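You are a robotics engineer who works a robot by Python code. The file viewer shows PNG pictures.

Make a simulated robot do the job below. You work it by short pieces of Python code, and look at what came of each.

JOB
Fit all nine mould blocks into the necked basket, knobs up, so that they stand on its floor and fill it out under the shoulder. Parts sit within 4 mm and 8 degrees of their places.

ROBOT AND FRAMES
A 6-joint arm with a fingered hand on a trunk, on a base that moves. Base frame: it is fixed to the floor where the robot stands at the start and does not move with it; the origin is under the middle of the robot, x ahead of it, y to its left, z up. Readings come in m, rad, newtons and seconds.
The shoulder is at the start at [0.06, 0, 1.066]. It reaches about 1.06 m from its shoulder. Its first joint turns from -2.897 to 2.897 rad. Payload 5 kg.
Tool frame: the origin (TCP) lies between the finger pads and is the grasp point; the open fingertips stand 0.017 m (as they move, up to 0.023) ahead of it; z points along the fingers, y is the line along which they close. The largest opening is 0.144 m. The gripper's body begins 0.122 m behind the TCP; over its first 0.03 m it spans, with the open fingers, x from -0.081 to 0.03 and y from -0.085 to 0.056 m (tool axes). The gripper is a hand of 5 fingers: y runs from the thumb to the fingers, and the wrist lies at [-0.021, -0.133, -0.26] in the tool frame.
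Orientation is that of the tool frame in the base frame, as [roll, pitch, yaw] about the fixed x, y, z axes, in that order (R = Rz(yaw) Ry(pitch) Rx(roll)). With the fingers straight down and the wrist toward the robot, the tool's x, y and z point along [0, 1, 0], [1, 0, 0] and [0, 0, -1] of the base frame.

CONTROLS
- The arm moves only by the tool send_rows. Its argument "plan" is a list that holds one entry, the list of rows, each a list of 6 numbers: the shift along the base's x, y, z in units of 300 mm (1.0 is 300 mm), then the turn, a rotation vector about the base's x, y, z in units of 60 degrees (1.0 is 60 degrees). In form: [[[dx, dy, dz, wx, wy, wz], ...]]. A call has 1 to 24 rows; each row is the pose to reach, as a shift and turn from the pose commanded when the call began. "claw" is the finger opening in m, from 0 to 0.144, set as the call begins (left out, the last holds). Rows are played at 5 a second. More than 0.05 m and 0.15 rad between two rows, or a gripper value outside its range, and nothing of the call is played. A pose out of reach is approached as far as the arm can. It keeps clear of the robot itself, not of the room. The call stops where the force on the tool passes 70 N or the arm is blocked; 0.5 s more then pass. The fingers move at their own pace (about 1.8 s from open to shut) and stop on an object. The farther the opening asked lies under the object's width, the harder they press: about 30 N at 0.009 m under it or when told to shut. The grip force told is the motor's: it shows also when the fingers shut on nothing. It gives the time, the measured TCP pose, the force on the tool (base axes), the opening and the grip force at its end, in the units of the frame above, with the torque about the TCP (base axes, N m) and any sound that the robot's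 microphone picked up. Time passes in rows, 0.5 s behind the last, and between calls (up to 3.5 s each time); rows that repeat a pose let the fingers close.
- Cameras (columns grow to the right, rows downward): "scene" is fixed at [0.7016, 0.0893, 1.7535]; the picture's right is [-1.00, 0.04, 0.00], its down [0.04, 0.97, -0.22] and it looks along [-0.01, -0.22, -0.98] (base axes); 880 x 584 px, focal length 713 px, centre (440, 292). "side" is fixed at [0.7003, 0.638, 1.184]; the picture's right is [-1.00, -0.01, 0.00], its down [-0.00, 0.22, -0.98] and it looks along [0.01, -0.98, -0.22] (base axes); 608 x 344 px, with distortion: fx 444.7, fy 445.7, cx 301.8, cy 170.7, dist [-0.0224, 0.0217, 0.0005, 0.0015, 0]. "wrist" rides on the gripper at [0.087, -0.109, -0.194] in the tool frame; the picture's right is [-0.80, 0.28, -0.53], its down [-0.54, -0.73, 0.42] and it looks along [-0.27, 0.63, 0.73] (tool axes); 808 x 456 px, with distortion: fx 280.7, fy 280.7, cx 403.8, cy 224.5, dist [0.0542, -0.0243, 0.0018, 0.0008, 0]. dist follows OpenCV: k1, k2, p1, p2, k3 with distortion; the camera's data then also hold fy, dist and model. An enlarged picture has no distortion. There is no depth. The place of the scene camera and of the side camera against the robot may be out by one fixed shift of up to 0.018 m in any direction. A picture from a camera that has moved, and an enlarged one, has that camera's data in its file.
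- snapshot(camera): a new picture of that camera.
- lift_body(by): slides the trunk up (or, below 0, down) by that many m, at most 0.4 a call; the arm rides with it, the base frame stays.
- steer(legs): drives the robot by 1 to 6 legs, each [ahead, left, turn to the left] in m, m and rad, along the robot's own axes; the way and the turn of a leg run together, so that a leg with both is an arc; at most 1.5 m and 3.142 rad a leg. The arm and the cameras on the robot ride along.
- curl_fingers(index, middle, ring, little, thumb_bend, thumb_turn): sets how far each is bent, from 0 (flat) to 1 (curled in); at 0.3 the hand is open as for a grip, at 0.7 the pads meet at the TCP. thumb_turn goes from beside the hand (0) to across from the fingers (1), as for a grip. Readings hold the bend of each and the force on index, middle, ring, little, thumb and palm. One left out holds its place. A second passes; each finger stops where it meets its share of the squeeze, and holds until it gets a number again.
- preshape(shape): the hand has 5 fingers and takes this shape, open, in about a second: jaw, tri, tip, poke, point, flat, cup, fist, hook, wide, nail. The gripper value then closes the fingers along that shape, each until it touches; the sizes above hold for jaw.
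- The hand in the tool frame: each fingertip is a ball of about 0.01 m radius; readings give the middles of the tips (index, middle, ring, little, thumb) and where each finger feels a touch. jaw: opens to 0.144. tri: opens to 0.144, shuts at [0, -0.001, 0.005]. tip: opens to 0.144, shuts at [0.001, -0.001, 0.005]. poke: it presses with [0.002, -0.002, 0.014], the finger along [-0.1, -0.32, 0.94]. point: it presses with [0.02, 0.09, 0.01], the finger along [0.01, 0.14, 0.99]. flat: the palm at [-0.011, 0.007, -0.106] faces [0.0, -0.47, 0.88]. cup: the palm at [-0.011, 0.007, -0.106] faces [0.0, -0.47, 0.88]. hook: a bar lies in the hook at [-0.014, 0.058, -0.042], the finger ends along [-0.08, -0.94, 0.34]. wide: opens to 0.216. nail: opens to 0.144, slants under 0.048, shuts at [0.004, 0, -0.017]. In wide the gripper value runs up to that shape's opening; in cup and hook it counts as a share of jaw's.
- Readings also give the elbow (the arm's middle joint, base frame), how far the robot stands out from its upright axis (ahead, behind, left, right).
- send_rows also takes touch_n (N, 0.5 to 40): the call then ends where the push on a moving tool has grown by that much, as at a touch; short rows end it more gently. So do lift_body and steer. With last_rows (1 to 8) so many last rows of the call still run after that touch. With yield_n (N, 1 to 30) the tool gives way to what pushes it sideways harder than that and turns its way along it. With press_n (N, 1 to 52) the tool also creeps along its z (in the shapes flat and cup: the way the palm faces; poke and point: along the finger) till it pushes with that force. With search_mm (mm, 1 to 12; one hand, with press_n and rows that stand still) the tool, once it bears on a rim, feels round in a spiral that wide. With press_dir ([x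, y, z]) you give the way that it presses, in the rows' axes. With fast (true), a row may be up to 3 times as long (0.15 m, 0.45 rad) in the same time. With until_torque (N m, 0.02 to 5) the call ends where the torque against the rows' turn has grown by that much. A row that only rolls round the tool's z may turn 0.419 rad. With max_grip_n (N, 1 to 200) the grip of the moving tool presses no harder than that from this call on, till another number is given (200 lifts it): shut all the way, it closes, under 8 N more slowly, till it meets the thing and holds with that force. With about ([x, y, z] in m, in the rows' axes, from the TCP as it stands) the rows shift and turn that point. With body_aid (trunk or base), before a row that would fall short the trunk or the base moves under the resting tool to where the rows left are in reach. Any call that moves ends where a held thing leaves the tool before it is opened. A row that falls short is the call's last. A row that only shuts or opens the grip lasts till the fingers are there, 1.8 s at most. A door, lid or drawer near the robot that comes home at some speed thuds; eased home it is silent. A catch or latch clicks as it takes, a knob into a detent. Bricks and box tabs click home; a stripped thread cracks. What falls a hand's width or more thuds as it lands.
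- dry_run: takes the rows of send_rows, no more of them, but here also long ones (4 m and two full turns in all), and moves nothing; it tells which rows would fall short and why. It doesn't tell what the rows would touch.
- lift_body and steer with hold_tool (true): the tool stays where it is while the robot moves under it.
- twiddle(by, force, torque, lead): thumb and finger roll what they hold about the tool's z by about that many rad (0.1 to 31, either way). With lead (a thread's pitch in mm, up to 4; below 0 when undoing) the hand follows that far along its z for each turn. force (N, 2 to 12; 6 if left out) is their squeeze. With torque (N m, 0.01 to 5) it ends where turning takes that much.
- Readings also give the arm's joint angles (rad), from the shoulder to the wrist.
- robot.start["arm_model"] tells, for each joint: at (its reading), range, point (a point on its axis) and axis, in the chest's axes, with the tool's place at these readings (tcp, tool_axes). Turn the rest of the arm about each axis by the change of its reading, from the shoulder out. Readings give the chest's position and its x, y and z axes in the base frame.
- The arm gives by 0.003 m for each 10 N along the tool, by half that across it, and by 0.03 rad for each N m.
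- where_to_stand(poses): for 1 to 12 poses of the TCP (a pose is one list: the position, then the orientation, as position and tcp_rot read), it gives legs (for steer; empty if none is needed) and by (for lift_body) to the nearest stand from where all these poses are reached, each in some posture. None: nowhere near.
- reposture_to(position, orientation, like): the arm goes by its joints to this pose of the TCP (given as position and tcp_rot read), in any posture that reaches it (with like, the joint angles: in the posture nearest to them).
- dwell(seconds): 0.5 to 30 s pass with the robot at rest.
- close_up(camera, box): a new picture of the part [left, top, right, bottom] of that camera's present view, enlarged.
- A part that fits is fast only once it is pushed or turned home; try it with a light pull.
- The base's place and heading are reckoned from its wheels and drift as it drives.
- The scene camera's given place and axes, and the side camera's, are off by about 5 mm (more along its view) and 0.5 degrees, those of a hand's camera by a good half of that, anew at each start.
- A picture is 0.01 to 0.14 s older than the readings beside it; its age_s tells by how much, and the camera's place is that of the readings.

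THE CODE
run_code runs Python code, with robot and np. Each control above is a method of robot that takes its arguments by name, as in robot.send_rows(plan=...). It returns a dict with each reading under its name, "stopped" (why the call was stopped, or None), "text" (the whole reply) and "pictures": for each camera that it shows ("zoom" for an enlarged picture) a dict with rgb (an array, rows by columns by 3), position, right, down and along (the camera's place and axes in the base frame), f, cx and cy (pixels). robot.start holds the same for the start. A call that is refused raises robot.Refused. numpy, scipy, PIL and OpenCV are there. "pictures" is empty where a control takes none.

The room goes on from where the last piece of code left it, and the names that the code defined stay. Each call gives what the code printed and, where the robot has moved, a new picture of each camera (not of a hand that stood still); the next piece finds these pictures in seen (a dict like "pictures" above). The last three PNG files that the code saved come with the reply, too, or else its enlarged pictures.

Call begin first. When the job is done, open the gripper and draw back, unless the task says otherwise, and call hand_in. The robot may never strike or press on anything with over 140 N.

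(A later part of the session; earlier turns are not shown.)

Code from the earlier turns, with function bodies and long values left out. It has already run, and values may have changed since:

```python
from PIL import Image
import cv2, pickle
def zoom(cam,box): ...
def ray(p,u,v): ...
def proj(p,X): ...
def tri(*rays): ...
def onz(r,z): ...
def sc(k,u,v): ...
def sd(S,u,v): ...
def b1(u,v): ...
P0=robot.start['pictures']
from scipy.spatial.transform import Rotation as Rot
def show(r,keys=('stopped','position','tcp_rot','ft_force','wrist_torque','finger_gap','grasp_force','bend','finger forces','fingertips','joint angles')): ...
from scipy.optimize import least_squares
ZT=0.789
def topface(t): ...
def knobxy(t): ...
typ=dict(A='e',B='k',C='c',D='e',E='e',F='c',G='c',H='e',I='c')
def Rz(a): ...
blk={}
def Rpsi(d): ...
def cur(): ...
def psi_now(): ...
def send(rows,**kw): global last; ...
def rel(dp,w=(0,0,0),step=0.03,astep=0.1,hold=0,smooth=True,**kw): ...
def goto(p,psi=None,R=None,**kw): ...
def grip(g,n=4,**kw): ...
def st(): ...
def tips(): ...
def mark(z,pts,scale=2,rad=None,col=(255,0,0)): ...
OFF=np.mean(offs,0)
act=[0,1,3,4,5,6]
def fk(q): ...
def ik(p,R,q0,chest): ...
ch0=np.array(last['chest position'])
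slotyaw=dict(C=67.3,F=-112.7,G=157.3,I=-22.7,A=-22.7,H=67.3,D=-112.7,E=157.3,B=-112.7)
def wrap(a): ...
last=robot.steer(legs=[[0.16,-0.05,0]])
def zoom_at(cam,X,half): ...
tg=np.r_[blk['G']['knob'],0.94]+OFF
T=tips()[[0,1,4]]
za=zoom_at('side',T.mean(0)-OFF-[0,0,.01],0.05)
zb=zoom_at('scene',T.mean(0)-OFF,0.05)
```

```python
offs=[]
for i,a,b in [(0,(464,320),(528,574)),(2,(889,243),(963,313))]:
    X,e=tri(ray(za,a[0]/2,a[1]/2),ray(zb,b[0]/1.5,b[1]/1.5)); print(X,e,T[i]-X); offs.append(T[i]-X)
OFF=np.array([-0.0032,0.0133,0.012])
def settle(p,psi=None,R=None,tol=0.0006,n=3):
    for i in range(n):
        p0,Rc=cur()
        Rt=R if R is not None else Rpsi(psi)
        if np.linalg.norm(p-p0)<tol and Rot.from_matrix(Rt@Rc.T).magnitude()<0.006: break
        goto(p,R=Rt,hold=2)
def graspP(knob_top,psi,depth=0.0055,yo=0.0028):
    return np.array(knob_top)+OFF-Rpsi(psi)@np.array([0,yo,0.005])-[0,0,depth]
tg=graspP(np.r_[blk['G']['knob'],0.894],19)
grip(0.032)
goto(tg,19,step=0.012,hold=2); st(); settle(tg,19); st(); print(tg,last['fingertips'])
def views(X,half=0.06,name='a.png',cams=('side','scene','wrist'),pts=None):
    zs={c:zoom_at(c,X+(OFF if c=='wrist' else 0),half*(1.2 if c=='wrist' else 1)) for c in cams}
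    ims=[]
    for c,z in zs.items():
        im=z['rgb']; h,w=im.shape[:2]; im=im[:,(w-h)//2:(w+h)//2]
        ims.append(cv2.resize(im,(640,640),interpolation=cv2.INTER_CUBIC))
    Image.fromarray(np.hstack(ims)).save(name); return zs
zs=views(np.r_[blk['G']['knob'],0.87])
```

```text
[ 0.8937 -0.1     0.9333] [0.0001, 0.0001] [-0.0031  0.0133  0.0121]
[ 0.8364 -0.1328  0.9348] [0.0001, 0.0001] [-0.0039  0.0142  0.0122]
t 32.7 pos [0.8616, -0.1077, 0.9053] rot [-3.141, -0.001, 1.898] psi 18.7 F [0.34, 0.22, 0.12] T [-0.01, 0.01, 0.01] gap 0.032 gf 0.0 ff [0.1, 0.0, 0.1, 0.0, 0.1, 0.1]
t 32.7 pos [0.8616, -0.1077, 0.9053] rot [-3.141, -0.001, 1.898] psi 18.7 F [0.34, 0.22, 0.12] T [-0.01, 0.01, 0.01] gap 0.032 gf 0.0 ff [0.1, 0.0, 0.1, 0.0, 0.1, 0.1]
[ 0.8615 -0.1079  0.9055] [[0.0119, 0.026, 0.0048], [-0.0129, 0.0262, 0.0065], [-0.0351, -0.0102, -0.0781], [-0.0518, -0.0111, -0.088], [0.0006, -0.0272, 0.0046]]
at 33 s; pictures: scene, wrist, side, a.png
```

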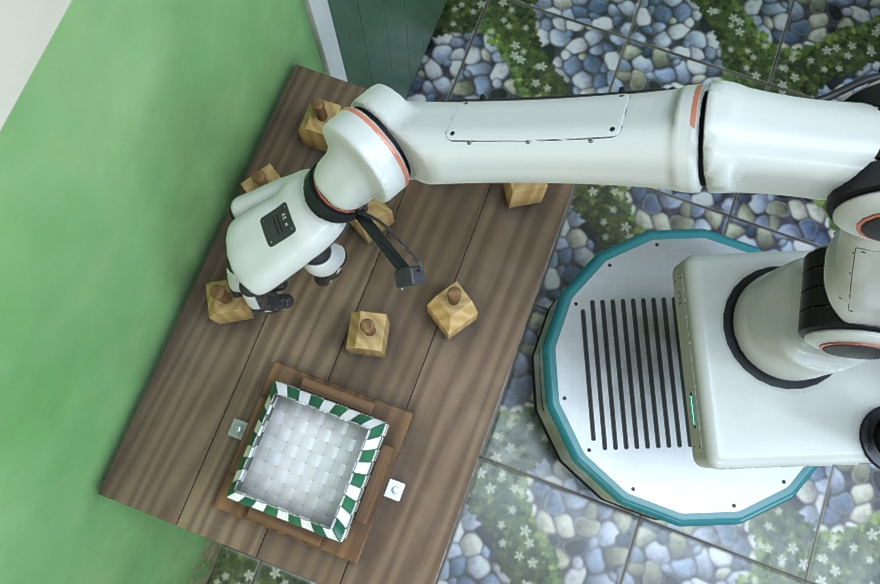

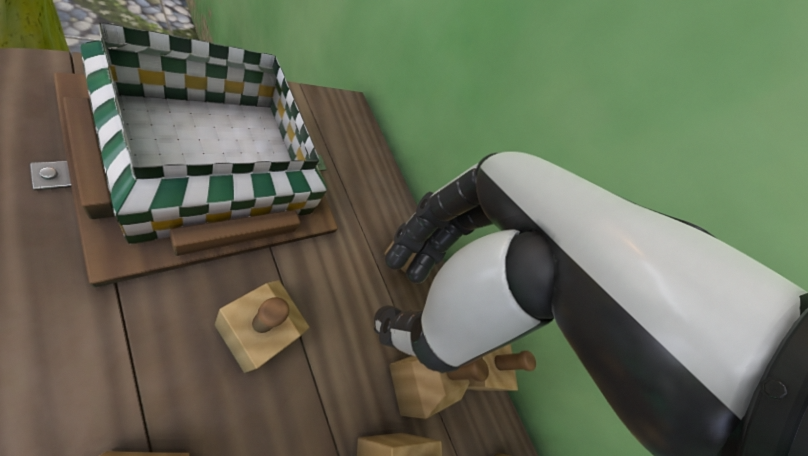

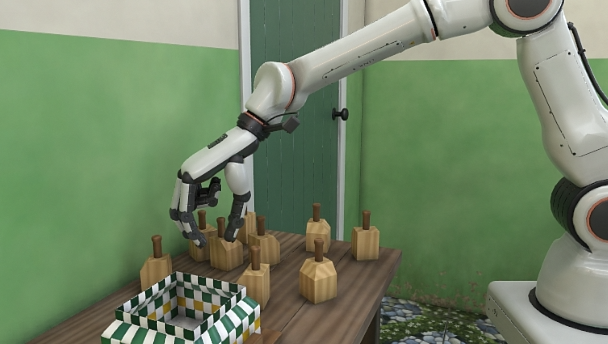

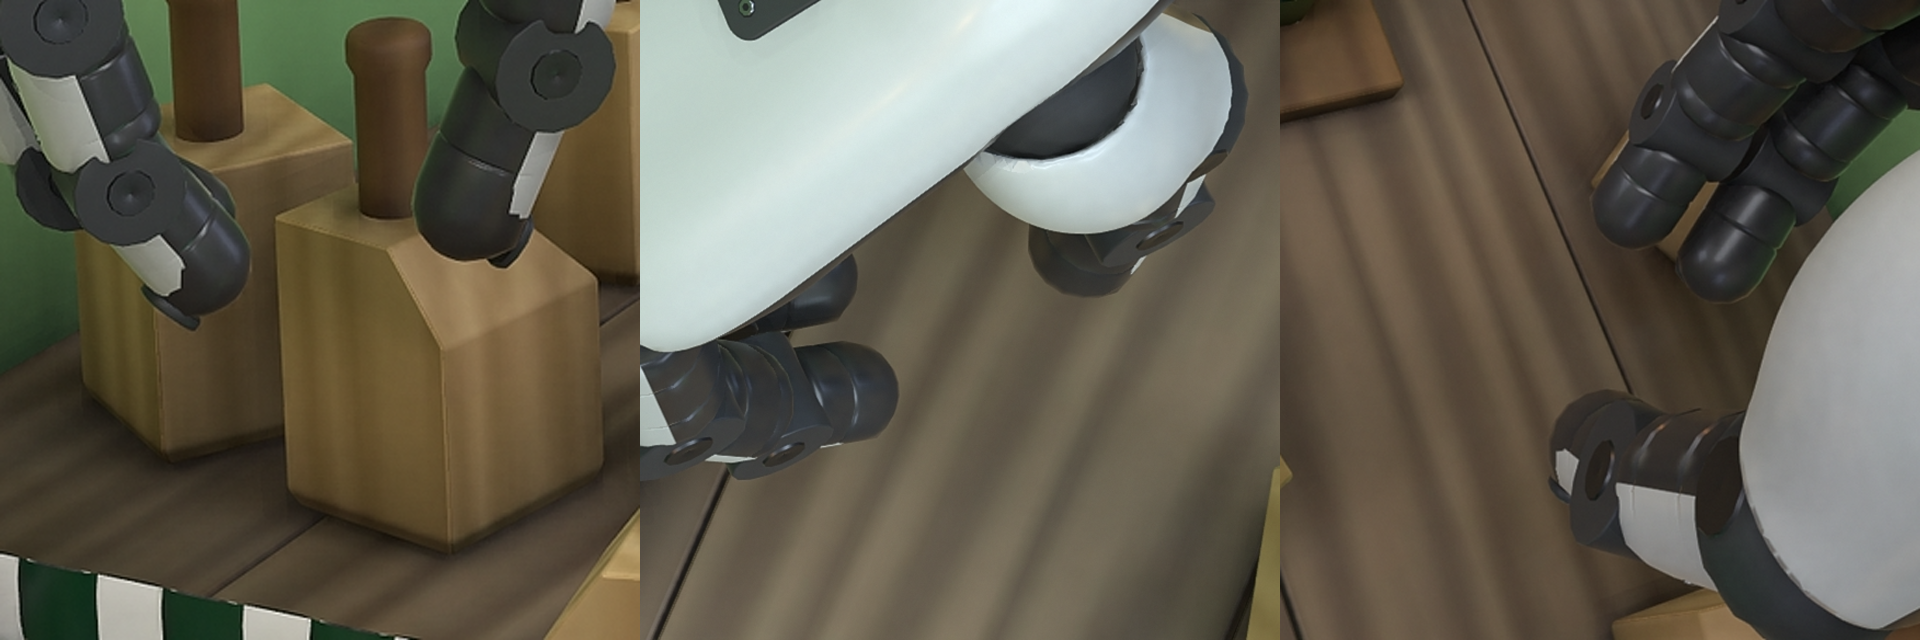

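```python
print(last['text'])
rel([0,0,0.12],hold=1)
goto([0.70,0.17,1.08],0,hold=2); st()
z=zoom('scene',[190,80,560,370]); Image.fromarray(z['rgb']).save('a.png')
```

```text
clock: 32.7
position: [0.8616, -0.1077, 0.9053]
tcp_rot: [-3.141, -0.001, 1.898]
ft_force: [0.0, 0.0, 0.8]
mean force: [0.34, 0.22, 0.12]
wrist_torque: [-0.01, 0.01, 0.01]
finger_gap: 0.032
grasp_force: 0.0
shape: tri
bend: [0.61, 0.61, 0.95, 0.96, 0.61, 1.0]
finger forces: [0.1, 0.0, 0.1, 0.0, 0.1, 0.1]
fingertips: [[0.0119, 0.026, 0.0048], [-0.0129, 0.0262, 0.0065], [-0.0351, -0.0102, -0.0781], [-0.0518, -0.0111, -0.088], [0.0006, -0.0272, 0.0046]]
joint angles: [0.227, 0.316, 0.0, 1.679, 0.351, 0.759, -1.11]
elbow: [0.3604, -0.0833, 1.2999]
joints allow a turn about the tool's z of: [0.349, -1.571]
trunk travel left (down, up): [-0.385, 0.205]
robot x, y, heading: [0.1572, -0.0511, -0.006]
stands out: [0.788, 0.319, 0.319, 0.319]
chest position: [0.1589, -0.0503, 0.9752]
chest axes: [[1.0, -0.0006, -0.0012], [0.0006, 1.0, -0.0001], [0.0012, 0.0001, 1.0]]
t 39.0 pos [0.7014, 0.171, 1.0807] rot [3.137, 0.002, 1.577] psi 0.4 F [-0.38, -0.05, -0.07] T [-0.05, 0.02, -0.02] gap 0.0321 gf 0.2 ff [0.0, 0.0, 0.0, 0.0, 0.1, 0.0]
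at 39 s; pictures: scene, wrist, side, a.png
```

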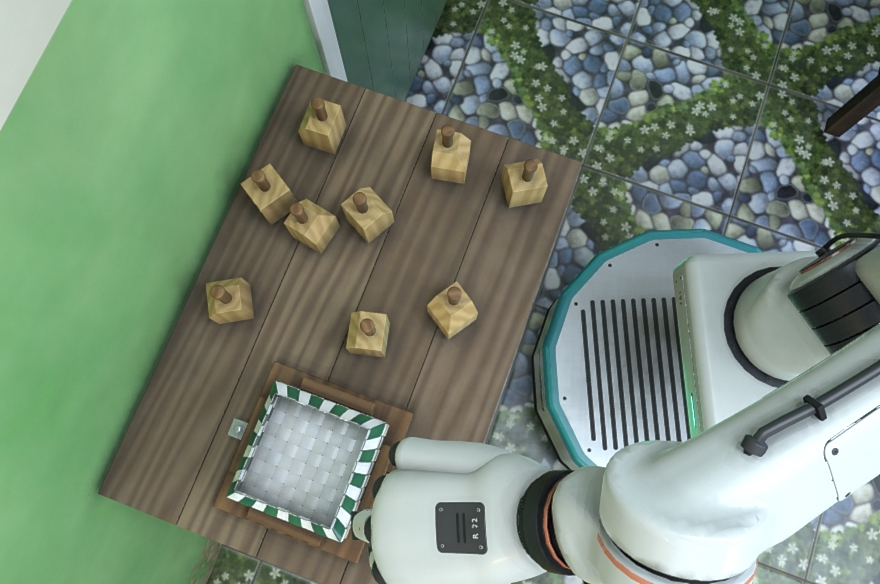

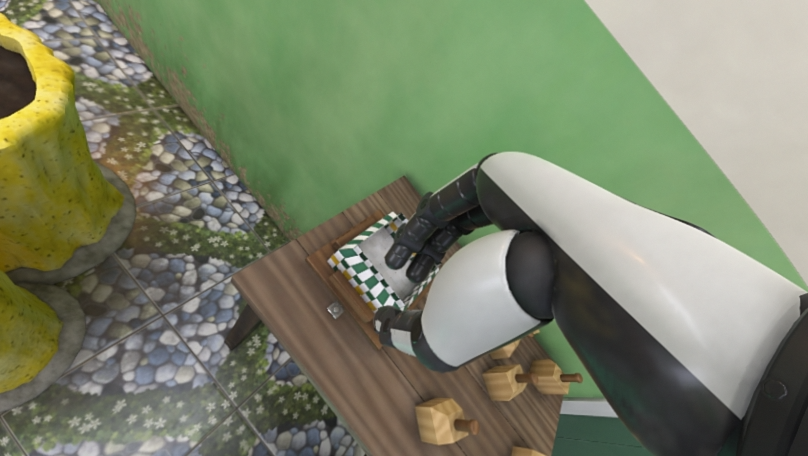

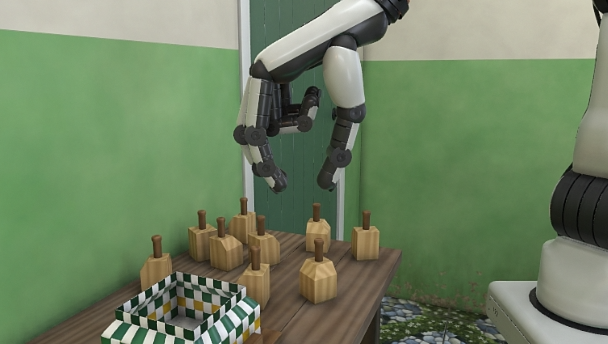

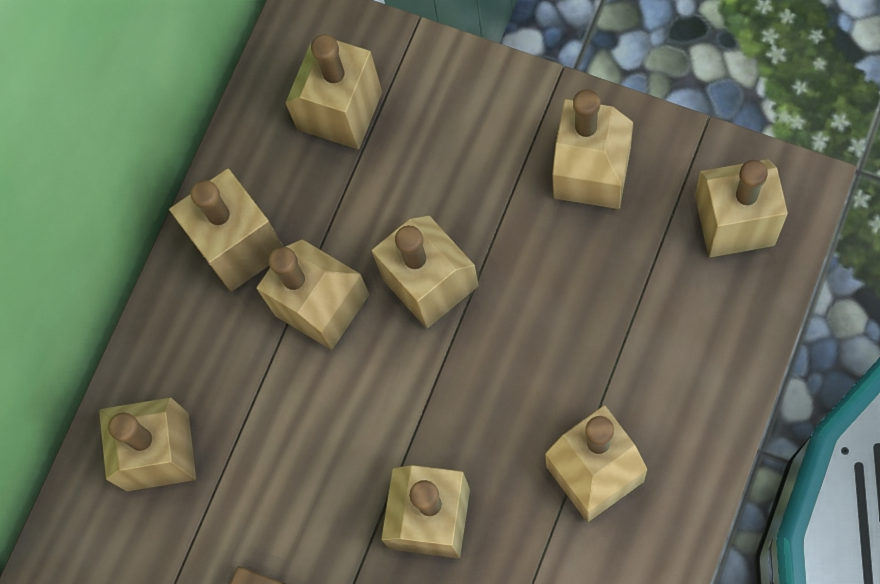

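```python
from scipy.spatial import ConvexHull
from scipy.ndimage import map_coordinates, gaussian_filter
DIM=dict(hw=0.0238,ch=0.0143,Hs=0.0455,Ht=0.0645,Hk=0.105,rs=0.0073,rh=0.00885,bc=0.003)
def model(t,D=None):
    D=D or DIM; hw,ch,Hs,Ht,bc=[D[k] for k in('hw','ch','Hs','Ht','bc')]
    cx=t in 'ec'; cy=t=='c'
    x1=hw-ch*cx;y1=hw-ch*cy
    b=[(-hw,-hw,bc),(hw,-hw,bc),(hw,hw,bc),(-hw,hw,bc)]
    s=[(-hw,-hw,Ht),(hw,-hw,Hs if cx else Ht),(hw,hw,Hs if cx else Ht),(-hw,hw,Hs if cy else Ht)]
    tp=[(-hw,-hw,Ht),(x1,-hw,Ht),(x1,y1,Ht),(-hw,y1,Ht)]
    sl=np.array([Ht-Hs,ch]);sl=sl/np.linalg.norm(sl)
    N=dict(xm=(-1,0,0),xp=(1,0,0),ym=(0,-1,0),yp=(0,1,0),top=(0,0,1),bot=(0,0,-1),sx=(sl[0],0,sl[1]),sy=(0,sl[0],sl[1]))
    E=[(b[0],s[0],'xm','ym'),(b[1],s[1],'xp','ym'),(b[2],s[2],'xp','yp'),(b[3],s[3],'xm','yp'),
       (tp[0],tp[1],'top','ym'),(tp[3],tp[0],'top','xm'),(tp[1],tp[2],'top','sx' if cx else 'xp'),(tp[2],tp[3],'top','sy' if cy else 'yp'),
       (b[0],b[1],'ym','bot'),(b[1],b[2],'xp','bot'),(b[2],b[3],'yp','bot'),(b[3],b[0],'xm','bot')]
    if cx:
        E+=[(s[1],s[2],'xp','sx'),(s[1],tp[1],'sx','ym'),(s[2],tp[2],'sx','sy' if cy else 'yp')]
    if cy: E+=[(s[2],s[3],'yp','sy'),(s[3],tp[3],'sy','xm')]
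    pl=[np.r_[N[k],-hw] for k in('xm','xp','ym','yp')]+[np.r_[0,0,1,-Ht],np.r_[0,0,-1,0]]
    if cx: pl.append(np.r_[N['sx'],-np.dot(N['sx'],s[1])])
    if cy: pl.append(np.r_[N['sy'],-np.dot(N['sy'],s[3])])
    return dict(E=[(np.array(a),np.array(c),np.array(N[n1],float),np.array(N[n2],float),n2=='bot') for a,c,n1,n2 in E],pl=np.array(pl),kn=np.array([(x1-hw)/2,(y1-hw)/2]),D=D)
def hit_poly(pl,P,C,shr=0.0):
    d=C-P; num=-(P@pl[:,:3].T+pl[:,3]+shr); den=d@pl[:,:3].T
    with np.errstate(divide='ignore',invalid='ignore'): t=num/den
    t0=np.max(np.where(den<0,t,0),1); t1=np.min(np.where(den>0,t,1),1)
    return np.maximum(t0,0)<t1
def knob_planes(m,r):
    a=np.arange(12)*np.pi/6; n=np.c_[np.cos(a),np.sin(a)]
    return np.vstack([np.c_[n,0*a,-(n@m['kn'])-r],[0,0,1,-m['D']['Hk']-.001],[0,0,-1,m['D']['Ht']-0.0005]])
BK=dict(c=np.array([0.8655,0.0900]),a=np.radians(-22.7),rim=0.886,neck=0.0608,floor=0.801)
def basket_occ(P,C):
    Rb=Rz(BK['a']); p=(P-np.r_[BK['c'],0])@Rb; c=(C-np.r_[BK['c'],0])@Rb
    inside=(np.abs(p[:,:2]).max(1)<0.08)&(p[:,2]<BK['rim'])
    occ=np.zeros(len(P),bool)
    for z in (BK['rim'],0.871):
        t=np.clip((z-p[:,2])/(c[2]-p[:,2]),0,1); q=p+(c-p)*t[:,None]
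        occ|=inside&(np.abs(q[:,:2]).max(1)>BK['neck']-0.002)&(p[:,2]<z)
    h=0.077;pl=np.array([[1,0,0,-h],[-1,0,0,-h],[0,1,0,-h],[0,-1,0,-h],[0,0,1,-0.856]]);h=0.063
    pl2=np.array([[1,0,0,-h],[-1,0,0,-h],[0,1,0,-h],[0,-1,0,-h],[0,0,1,-BK['rim']-.001]])
    occ|=(~inside)&(hit_poly(pl,p,c)|hit_poly(pl2,p,c))
    return occ
POSE={k:(np.r_[blk[k]['c'],ZT],Rz(blk[k]['a'])) for k in blk}
def samples(k,pose,z,m=None,occl=True,ds=0.0015):
    m=m or model(typ[k]); t,R=pose; C=(z['position']-t)@R; D=m['D']
    P=[];Tn=[];Wt=[]
    for a,b,n1,n2,isb in m['E']:
        v=C-(a+b)/2; v/=np.linalg.norm(v); f1,f2=n1@v,n2@v
        if max(f1,f2)<0.02: continue
        L=np.linalg.norm(b-a); n=max(3,int(L/ds)); s=np.linspace(0.002/L,1-0.002/L,n)
        w=1.0 if min(f1,f2)<0 else 0.6
        if isb: w=0.15
        if 0<min(f1,f2)<0.06: w=0.2
        P.append(a+np.outer(s,b-a));Tn.append(np.tile((b-a)/L,(n,1)));Wt.append(np.full(n,w))
    P=np.vstack(P);Tn=np.vstack(Tn);Wt=np.concatenate(Wt)
    ok=~hit_poly(knob_planes(m,D['rh']+0.001),P,C); P,Tn,Wt=P[ok],Tn[ok],Wt[ok]
    v=C[:2]-m['kn'];v/=np.linalg.norm(v); sd_=np.array([-v[1],v[0]])
    el=np.arctan2(C[2]-0.09,np.linalg.norm(C[:2]-m['kn']))
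    ztop=D['Hk']-0.011-0.0055*np.tan(el)
    for sg in(-1,1):
        zz=np.arange(D['Ht']+0.002,ztop,ds)
        if len(zz):
            P=np.vstack([P,np.c_[np.tile(m['kn']+sg*D['rs']*sd_,(len(zz),1)),zz]]);Tn=np.vstack([Tn,np.tile([0,0,1.],(len(zz),1))]);Wt=np.r_[Wt,np.full(len(zz),.7)]
    an=np.arctan2(v[1],v[0])+np.linspace(-1.2,1.2,12)
    P=np.vstack([P,np.c_[m['kn']+D['rs']*np.c_[np.cos(an),np.sin(an)],0*an+D['Ht']]]);Tn=np.vstack([Tn,np.c_[-np.sin(an),np.cos(an),0*an]]);Wt=np.r_[Wt,0*an+.7]
    Pw=P@R.T+t; ok=np.ones(len(P),bool)
    if occl:
        ok&=~basket_occ(Pw,z['position'])
        for j,(tj,Rj) in POSE.items():
            if j==k: continue
            mj=model(typ[j]);pj=(Pw-tj)@Rj;cj=(z['position']-tj)@Rj
            ok&=~hit_poly(mj['pl'],pj,cj,-0.0006)&~hit_poly(knob_planes(mj,0.0095),pj,cj)
    return P[ok],Tn[ok],Wt[ok]
def prep(z):
    if 'lab' not in z:
        lab=cv2.cvtColor(z['rgb'],cv2.COLOR_RGB2LAB).astype(np.float32); lab[...,1:]=(lab[...,1:]-128)*1.5
        z['lab']=gaussian_filter(lab,(1,1,0))
        hsv=cv2.cvtColor(cv2.GaussianBlur(z['rgb'],(5,5),0),cv2.COLOR_RGB2HSV)
        wood=((hsv[...,0]>5)&(hsv[...,0]<42)&(hsv[...,1]>55)&(hsv[...,2]>25)).astype(np.uint8)
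        z['wood']=cv2.dilate(wood,np.ones((7,7),np.uint8))
    return z
def pj(z,X):
    X=X-z['position']; d=X@z['along']
    return np.c_[z['cx']-0.5+z['f']*(X@z['right'])/d,z['cy']-0.5+z['f']*(X@z['down'])/d]
def match(k,pose,z,rng,m=None):
    prep(z); P,Tn,Wt=samples(k,pose,z,m); t,R=pose
    if len(P)==0: return None
    X=P@R.T+t; uv=pj(z,X); tt=pj(z,X+1e-3*Tn@R.T)-uv; L=np.linalg.norm(tt,axis=1); tt/=L[:,None]; nn=np.c_[-tt[:,1],tt[:,0]]
    sc_=z['f']/np.mean((X-z['position'])@z['along']); r=max(3,int(rng*sc_)); s=np.arange(-r-1,r+2)
    h,w=z['rgb'].shape[:2]
    G=uv[:,None,None,:]+s[None,:,None,None]*nn[:,None,None,:]+np.arange(-4,5,2)[None,None,:,None]*tt[:,None,None,:]
    prof=np.stack([map_coordinates(z['lab'][...,c],[G[...,1],G[...,0]],order=1,mode='nearest').mean(2) for c in range(3)],-1)
    g=np.linalg.norm(prof[:,2:]-prof[:,:-2],axis=-1)/2; s=s[1:-1]
    Q=uv[:,None,:]+s[None,:,None]*nn[:,None,:]
    g=g*map_coordinates(z['wood'],[Q[...,1],Q[...,0]],order=0,mode='constant')
    gs=np.minimum(g,6)+0.15*g; gs=gs*np.exp(-0.5*(s/r)**2); i=gs.argmax(1); ar=np.arange(len(P)); gi=g[ar,i]
    i2=np.clip(i,1,len(s)-2); a,b,c=g[ar,i2-1],g[ar,i2],g[ar,i2+1]; den=a-2*b+c; sub=np.where(den<-1e-6,np.clip(0.5*(a-c)/np.where(den<-1e-6,den,-1),-1,1),0)
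    ok=(gi>0.9)&(uv[:,0]>4)&(uv[:,0]<w-4)&(uv[:,1]>4)&(uv[:,1]<h-4)&(i>0)&(i<len(s)-1)&(L>0.15e-3*sc_)
    q=uv+(s[i2]+sub)[:,None]*nn
    return dict(P=P[ok],q=q[ok],n=nn[ok],w=(Wt*np.minimum(gi/3,1))[ok],sc=sc_,z=z,tot=len(P))
def upd(pose,x,piv=np.array([0,0,0.06])):
    t,R=pose; R2=Rot.from_rotvec(x[3:]).as_matrix()@R
    return t+R@piv+x[:3]-R2@piv,R2
def fit(k,pose,zs,free=(0,1,5),rngs=(0.004,0.003,0.002,0.0012,0.0008,0.0008),prior=None):
    free=list(free); p0=pose
    for rg in rngs:
        M=[mm for mm in (match(k,pose,z,rg) for z in zs) if mm is not None and len(mm['P'])]
        def res(y,raw=False):
            x=np.zeros(6);x[free]=y;t,R=upd(pose,x)
            o=[((pj(m['z'],m['P']@R.T+t)-m['q'])*m['n']).sum(1)/m['sc']*1e3 for m in M]
            if raw: return o
            e=np.concatenate(o); w=np.concatenate([m['w'] for m in M]); c=rg*1e3/3
            e=np.sign(e)*np.sqrt(w)*c*np.sqrt(np.log1p((e/c)**2))
            return np.r_[e,x[:3]*50,x[3:]*2] if prior is None else np.r_[e,x[:3]*50,x[3:]*2,prior(t,R)]
        s=least_squares(res,np.zeros(len(free)),x_scale=np.array([1e-3]*3+[.03]*3)[free],diff_step=None)
        x=np.zeros(6);x[free]=s.x; o=res(s.x,True); pose=upd(pose,x)
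    info=[(int((np.abs(e)<0.4).sum()),m['tot'],round(float(np.median(np.abs(e))),2)) for e,m in zip(o,M)]
    return pose,info
def score(k,pose,z):
    m=match(k,pose,z,0.0012); return 0 if m is None else m['w'].sum()
def overlay(z,items,size=640,crop=True):
    h,w=z['rgb'].shape[:2]; s=size/h; im=cv2.resize(z['rgb'],(int(w*s),size),interpolation=cv2.INTER_CUBIC)
    for k,pose in items:
        P,_,_=samples(k,pose,z)
        for u,v in (pj(z,P@pose[1].T+pose[0])+0.5)*s:
            cv2.circle(im,(int(u*16-8),int(v*16-8)),16,(255,0,0),-1,cv2.LINE_AA,4)
    if crop: W_=im.shape[1]; im=im[:,(W_-size)//2:(W_-size)//2+size]
    return im
def yawof(R): return np.degrees(np.arctan2(R[1,0],R[0,0]))
def knobtop(k,pose=None):
    t,R=pose or POSE[k]; return t+R@np.r_[model(typ[k])['kn'],DIM['Hk']]
def desc(k,pose): return '%s t=%s yaw=%.1f tilt=(%.1f,%.1f) knob=%s'%(k,pose[0],yawof(pose[1]),*np.degrees(pose[1][:2,2]),knobtop(k,pose))
kn=onz(ray(z,282,261),0.894); a=np.radians(148)
POSE['G']=(np.r_[kn[:2]-Rz(a)[:2,:2]@model('c')['kn'],ZT],Rz(a))
ims={}
for k in 'GBEACDFHI':
    X=POSE[k][0]+[0,0,0.05]; zs=[zoom_at('scene',X,0.06),zoom_at('side',X,0.07)]
    POSE[k],info=fit(k,POSE[k],zs,free=(0,1,2,5)); print(desc(k,POSE[k]),info)
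    ims[k]=np.vstack([overlay(z_,[(k,POSE[k])],520) for z_ in zs])
for i,s in enumerate(('GBE','ACD','FHI')): Image.fromarray(np.hstack([ims[k] for k in s])).save(f't{i}.png')
```

```text
G t=[ 0.8639 -0.2234  0.7884] yaw=145.7 tilt=(0.0,0.0) knob=[ 0.8738 -0.2215  0.8934] [(259, 371, 0.23), (207, 340, 0.26)]
B t=[ 0.9224 -0.2683  0.7882] yaw=-144.4 tilt=(0.0,0.0) knob=[ 0.9224 -0.2683  0.8932] [(172, 236, 0.22), (208, 280, 0.21)]
E t=[ 0.7873 -0.2362  0.7886] yaw=-141.0 tilt=(0.0,0.0) knob=[ 0.7929 -0.2317  0.8936] [(317, 358, 0.11), (143, 245, 0.31)]
A t=[ 0.8512 -0.3702  0.788 ] yaw=-22.1 tilt=(0.0,0.0) knob=[ 0.8445 -0.3675  0.893 ] [(293, 339, 0.18), (142, 225, 0.36)]
C t=[ 0.6705 -0.3145  0.7886] yaw=77.6 tilt=(0.0,0.0) knob=[ 0.676  -0.323   0.8936] [(266, 362, 0.15), (237, 360, 0.24)]
D t=[ 0.5709 -0.2747  0.7887] yaw=-81.3 tilt=(0.0,0.0) knob=[ 0.5698 -0.2677  0.8937] [(256, 345, 0.06), (240, 327, 0.14)]
F t=[ 0.9768 -0.1226  0.7888] yaw=-82.9 tilt=(0.0,0.0) knob=[ 0.9689 -0.1164  0.8938] [(242, 363, 0.21), (122, 260, 0.41)]
H t=[ 0.791  -0.0686  0.7893] yaw=-10.1 tilt=(0.0,0.0) knob=[ 0.784  -0.0673  0.8943] [(307, 353, 0.16), (148, 304, 0.4)]
I t=[ 0.6778 -0.0952  0.7892] yaw=33.7 tilt=(0.0,0.0) knob=[ 0.6758 -0.1052  0.8942] [(276, 354, 0.17), (263, 372, 0.18)]
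at 39 s; pictures: t0.png, t1.png, t2.png
```

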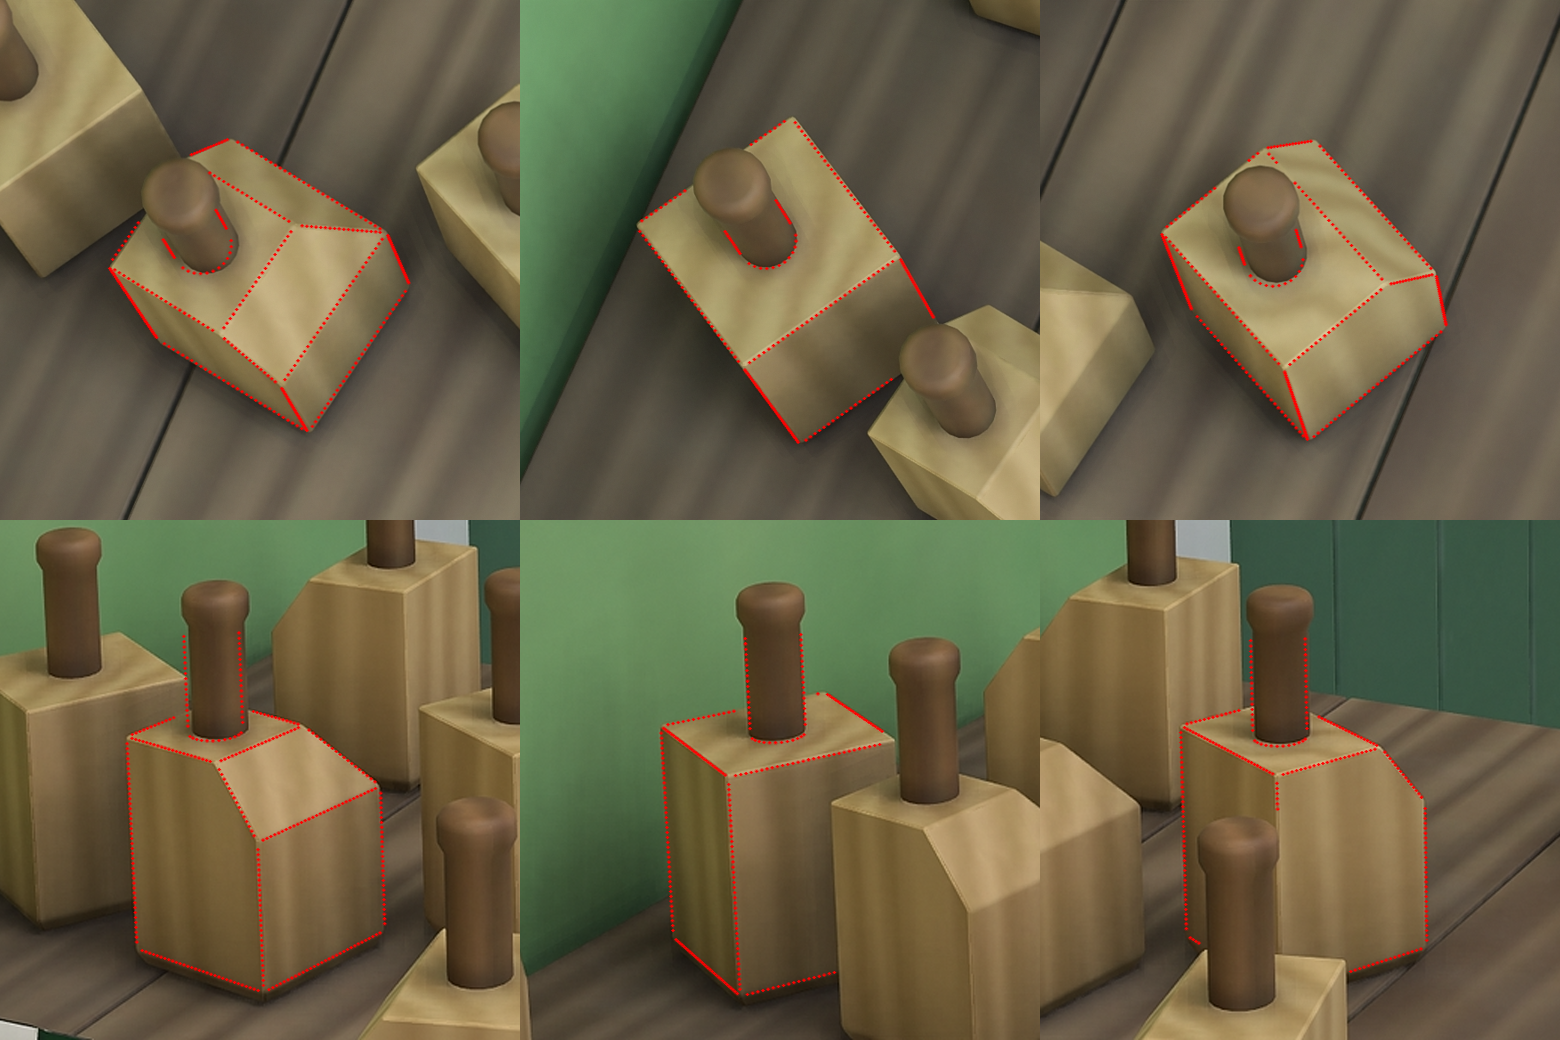

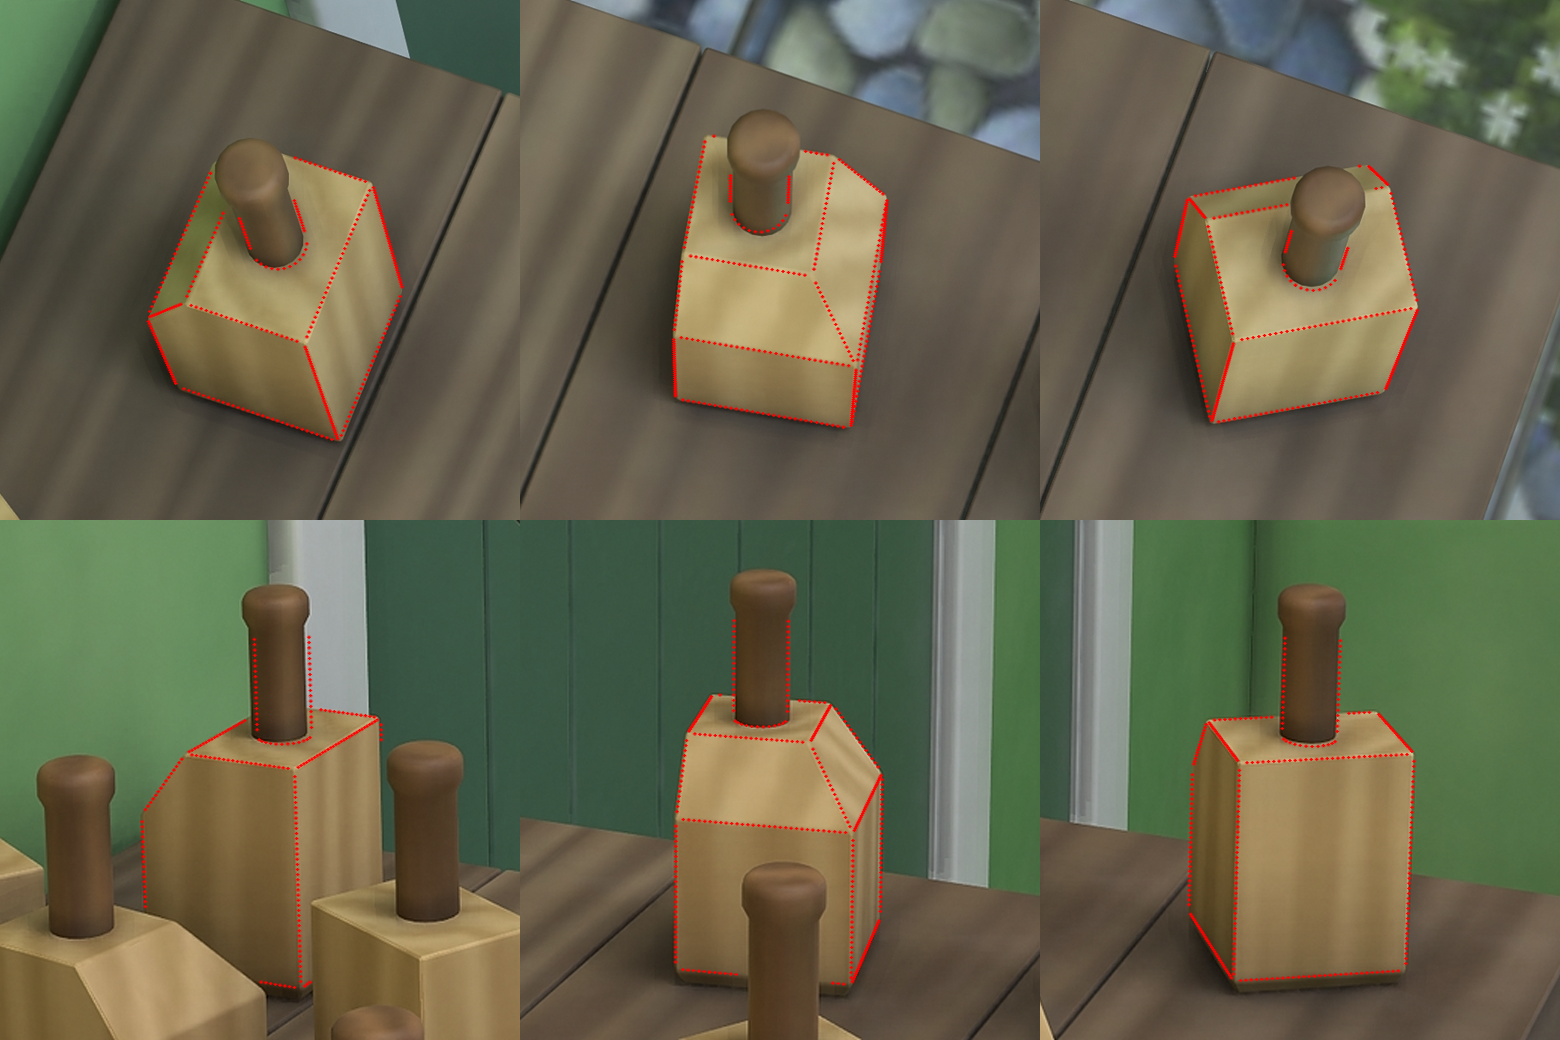

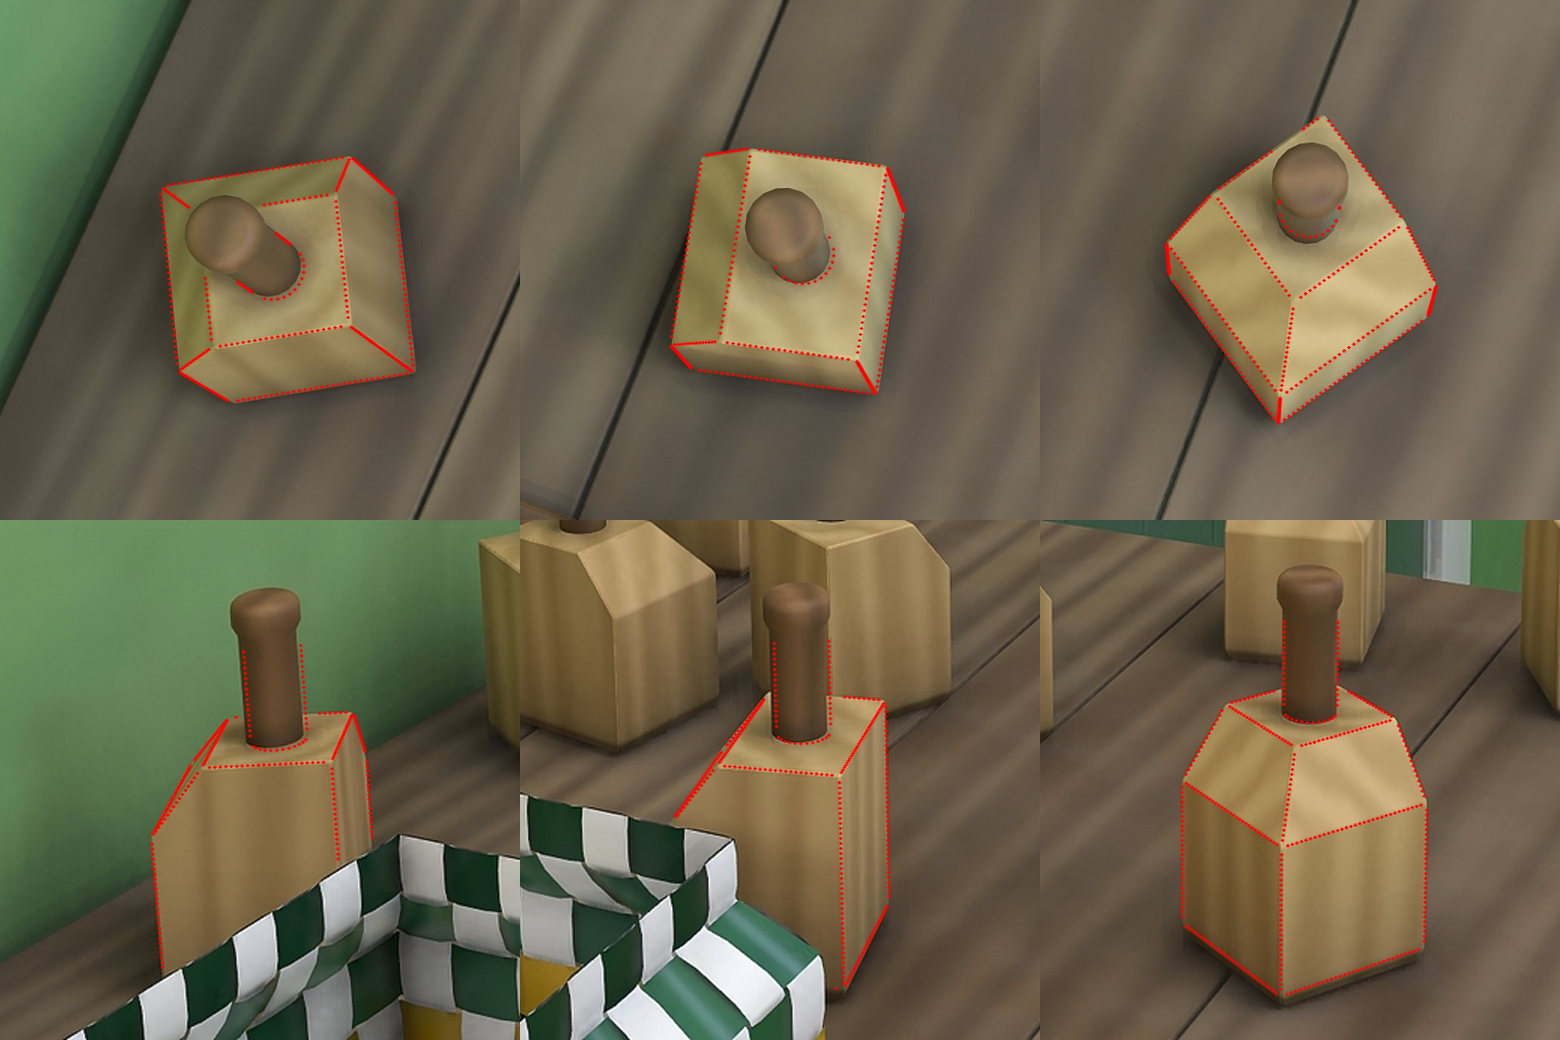

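```python
_model=model
def model(t,D=None):
    m=_model(t,D); m['kn']=np.array([-0.0064*(t in 'ec'),-0.0064*(t=='c')]); return m
PSI_PLACE=22.3
def remeasure(k,name=None):
    X=POSE[k][0]+[0,0,0.05]; zs=[zoom_at('scene',X,0.06),zoom_at('side',X,0.07)]
    p,info=fit(k,POSE[k],zs,free=(0,1,5),rngs=(0.003,0.002,0.0012,0.0008)); print(desc(k,p),info,'moved mm %.1f'%(1e3*np.linalg.norm(p[0]-POSE[k][0])))
    if name: Image.fromarray(np.hstack([overlay(z_,[(k,p)]) for z_ in zs])).save(name)
    return p,info
def approach(k,psi,depth=0.0055):
    tg=graspP(knobtop(k),psi,depth)
    p0,_=cur()
    if p0[2]<0.96: goto([p0[0],p0[1],0.97])
    goto(tg+[0,0,0.06],psi,hold=1,claw=0.032)
    goto(tg+[0,0,0.025],psi,hold=2)
    p,info=remeasure(k)
    if np.linalg.norm(p[0]-POSE[k][0])>0.0015 or info[0][0]+info[1][0]<150: print('CHECK: block not where expected'); return None
    goto(tg,psi,step=0.01,hold=2); settle(tg,psi); st(); print('target',tg)
    return tg
psi=PSI_PLACE-wrap(slotyaw['G']-yawof(POSE['G'][1])); print(psi)
tg=approach('G',psi)
zs=views(knobtop('G')-[0,0,0.02])
```

```text
10.677662722627321
G t=[ 0.8639 -0.2234  0.7884] yaw=145.7 tilt=(0.0,0.0) knob=[ 0.8728 -0.2217  0.8934] [(241, 368, 0.26), (221, 340, 0.27)] moved mm 0.0
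t 49.5 pos [0.8661, -0.2093, 0.9062] rot [-3.137, -0.002, 1.757] psi 10.7 F [-0.17, 0.34, 0.08] T [-0.01, 0.0, 0.04] gap 0.0321 gf 0.0 ff [0.0, 0.0, 0.0, 0.0, 0.1, 0.0]
target [ 0.8668 -0.209   0.9049]
at 50 s; pictures: scene, wrist, side, a.png
```

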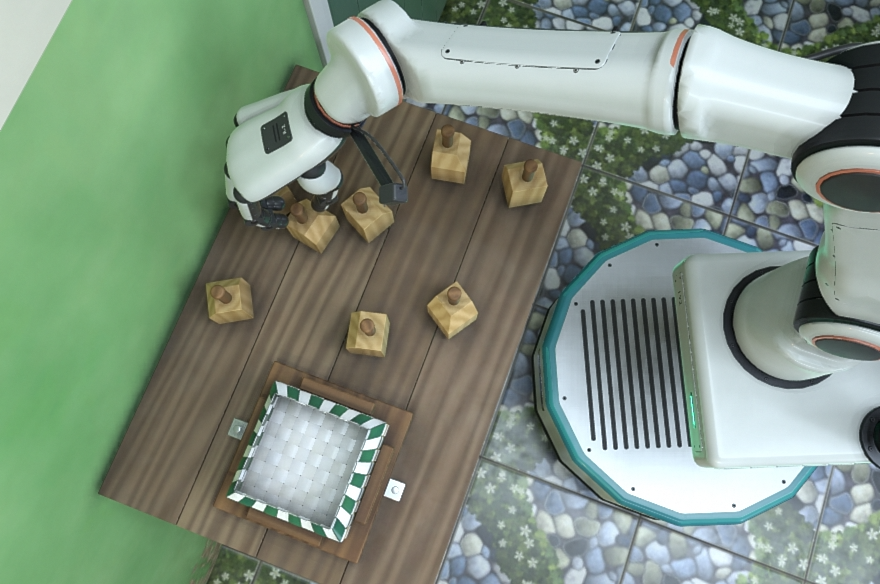

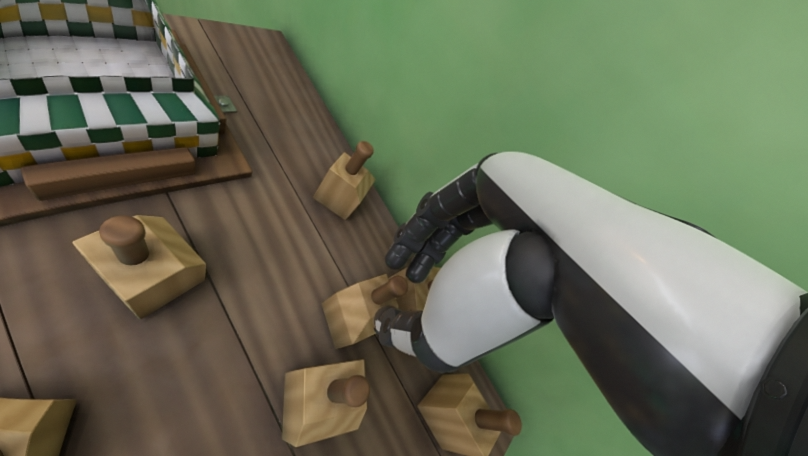

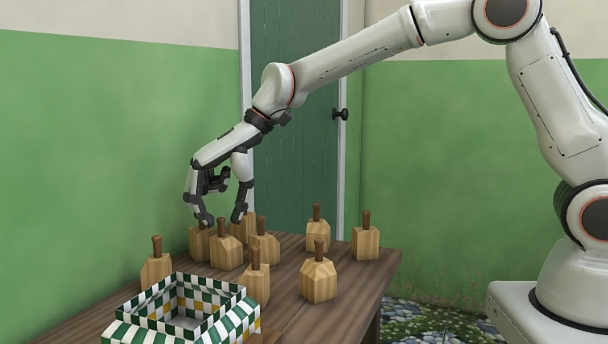

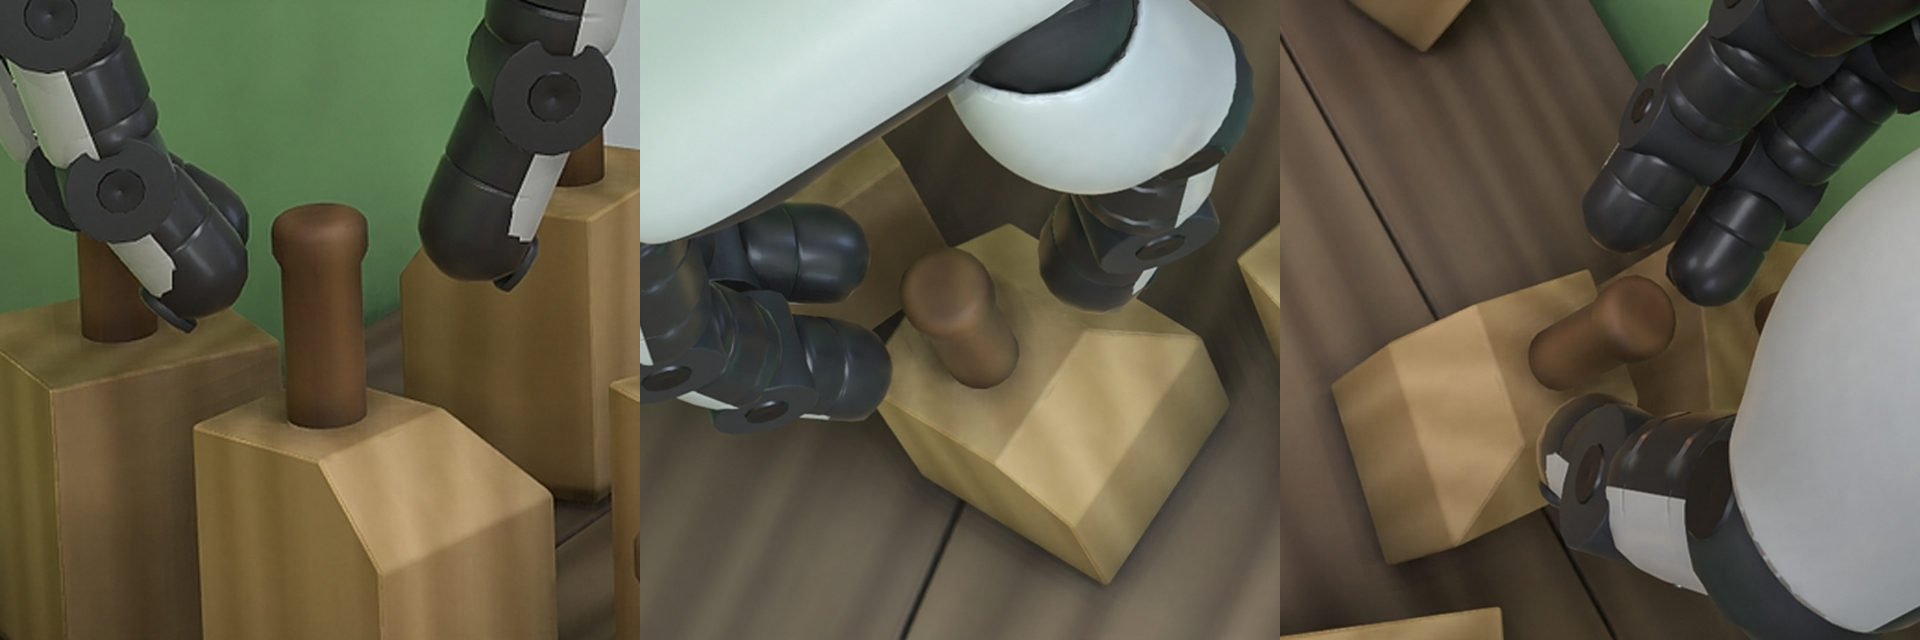

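```python
rel([0.0003,0,-0.0015],hold=2); st()
grip(0.0,10,max_grip_n=8); st(); print(last['text'])
zs=views(knobtop('G')-[0,0,0.02])
p,info=remeasure('G')
```

```text
t 50.2 pos [0.8679, -0.2094, 0.9043] rot [-3.137, -0.002, 1.757] psi 10.7 F [-0.24, -0.11, -0.16] T [0.0, -0.01, 0.0] gap 0.0321 gf 0.0 ff [0.0, 0.0, 0.1, 0.0, 0.0, 0.0]
t 53.4 pos [0.8678, -0.2095, 0.9041] rot [-3.137, -0.002, 1.757] psi 10.7 F [0.02, 0.01, 0.06] T [0.0, 0.04, -0.03] gap 0.0093 gf 8.4 ff [4.5, 2.3, 0.0, 0.0, 5.7, 0.0]
clock: 53.4
position: [0.8678, -0.2095, 0.9041]
tcp_rot: [-3.137, -0.002, 1.757]
ft_force: [0.0, -0.2, -0.1]
mean force: [0.02, 0.01, 0.06]
wrist_torque: [0.0, 0.04, -0.03]
finger_gap: 0.0093
grasp_force: 8.4
shape: tri
bend: [0.67, 0.7, 1.0, 1.0, 0.67, 1.0]
finger forces: [4.5, 2.3, 0.0, 0.0, 5.7, 0.0]
fingertips: [[0.0136, 0.016, 0.0053], [-0.012, 0.0102, 0.0051], [-0.0351, -0.0069, -0.0934], [-0.0528, -0.0076, -0.0996], [-0.0001, -0.0149, 0.004]]
touch: [[0.008, 0.0098, 0.0048], [-0.0048, 0.0069, 0.0049], -, -, [0.002, -0.0059, 0.0052]]
joint angles: [0.375, 0.382, 0.0, 1.587, 0.328, 0.792, -1.103]
elbow: [0.3734, -0.1097, 1.2861]
joints allow a turn about the tool's z of: [0.349, -1.396]
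trunk travel left (down, up): [-0.385, 0.205]
robot x, y, heading: [0.1572, -0.0511, -0.006]
stands out: [0.782, 0.319, 0.319, 0.319]
chest position: [0.1602, -0.0495, 0.9752]
chest axes: [[1.0, -0.0006, -0.0013], [0.0006, 1.0, 0.0002], [0.0013, -0.0002, 1.0]]
G t=[ 0.8648 -0.223   0.7884] yaw=150.2 tilt=(0.0,0.0) knob=[ 0.8735 -0.2206  0.8934] [(220, 365, 0.24), (229, 341, 0.29)] moved mm 1.0
at 53 s; pictures: scene, wrist, side, a.png
```

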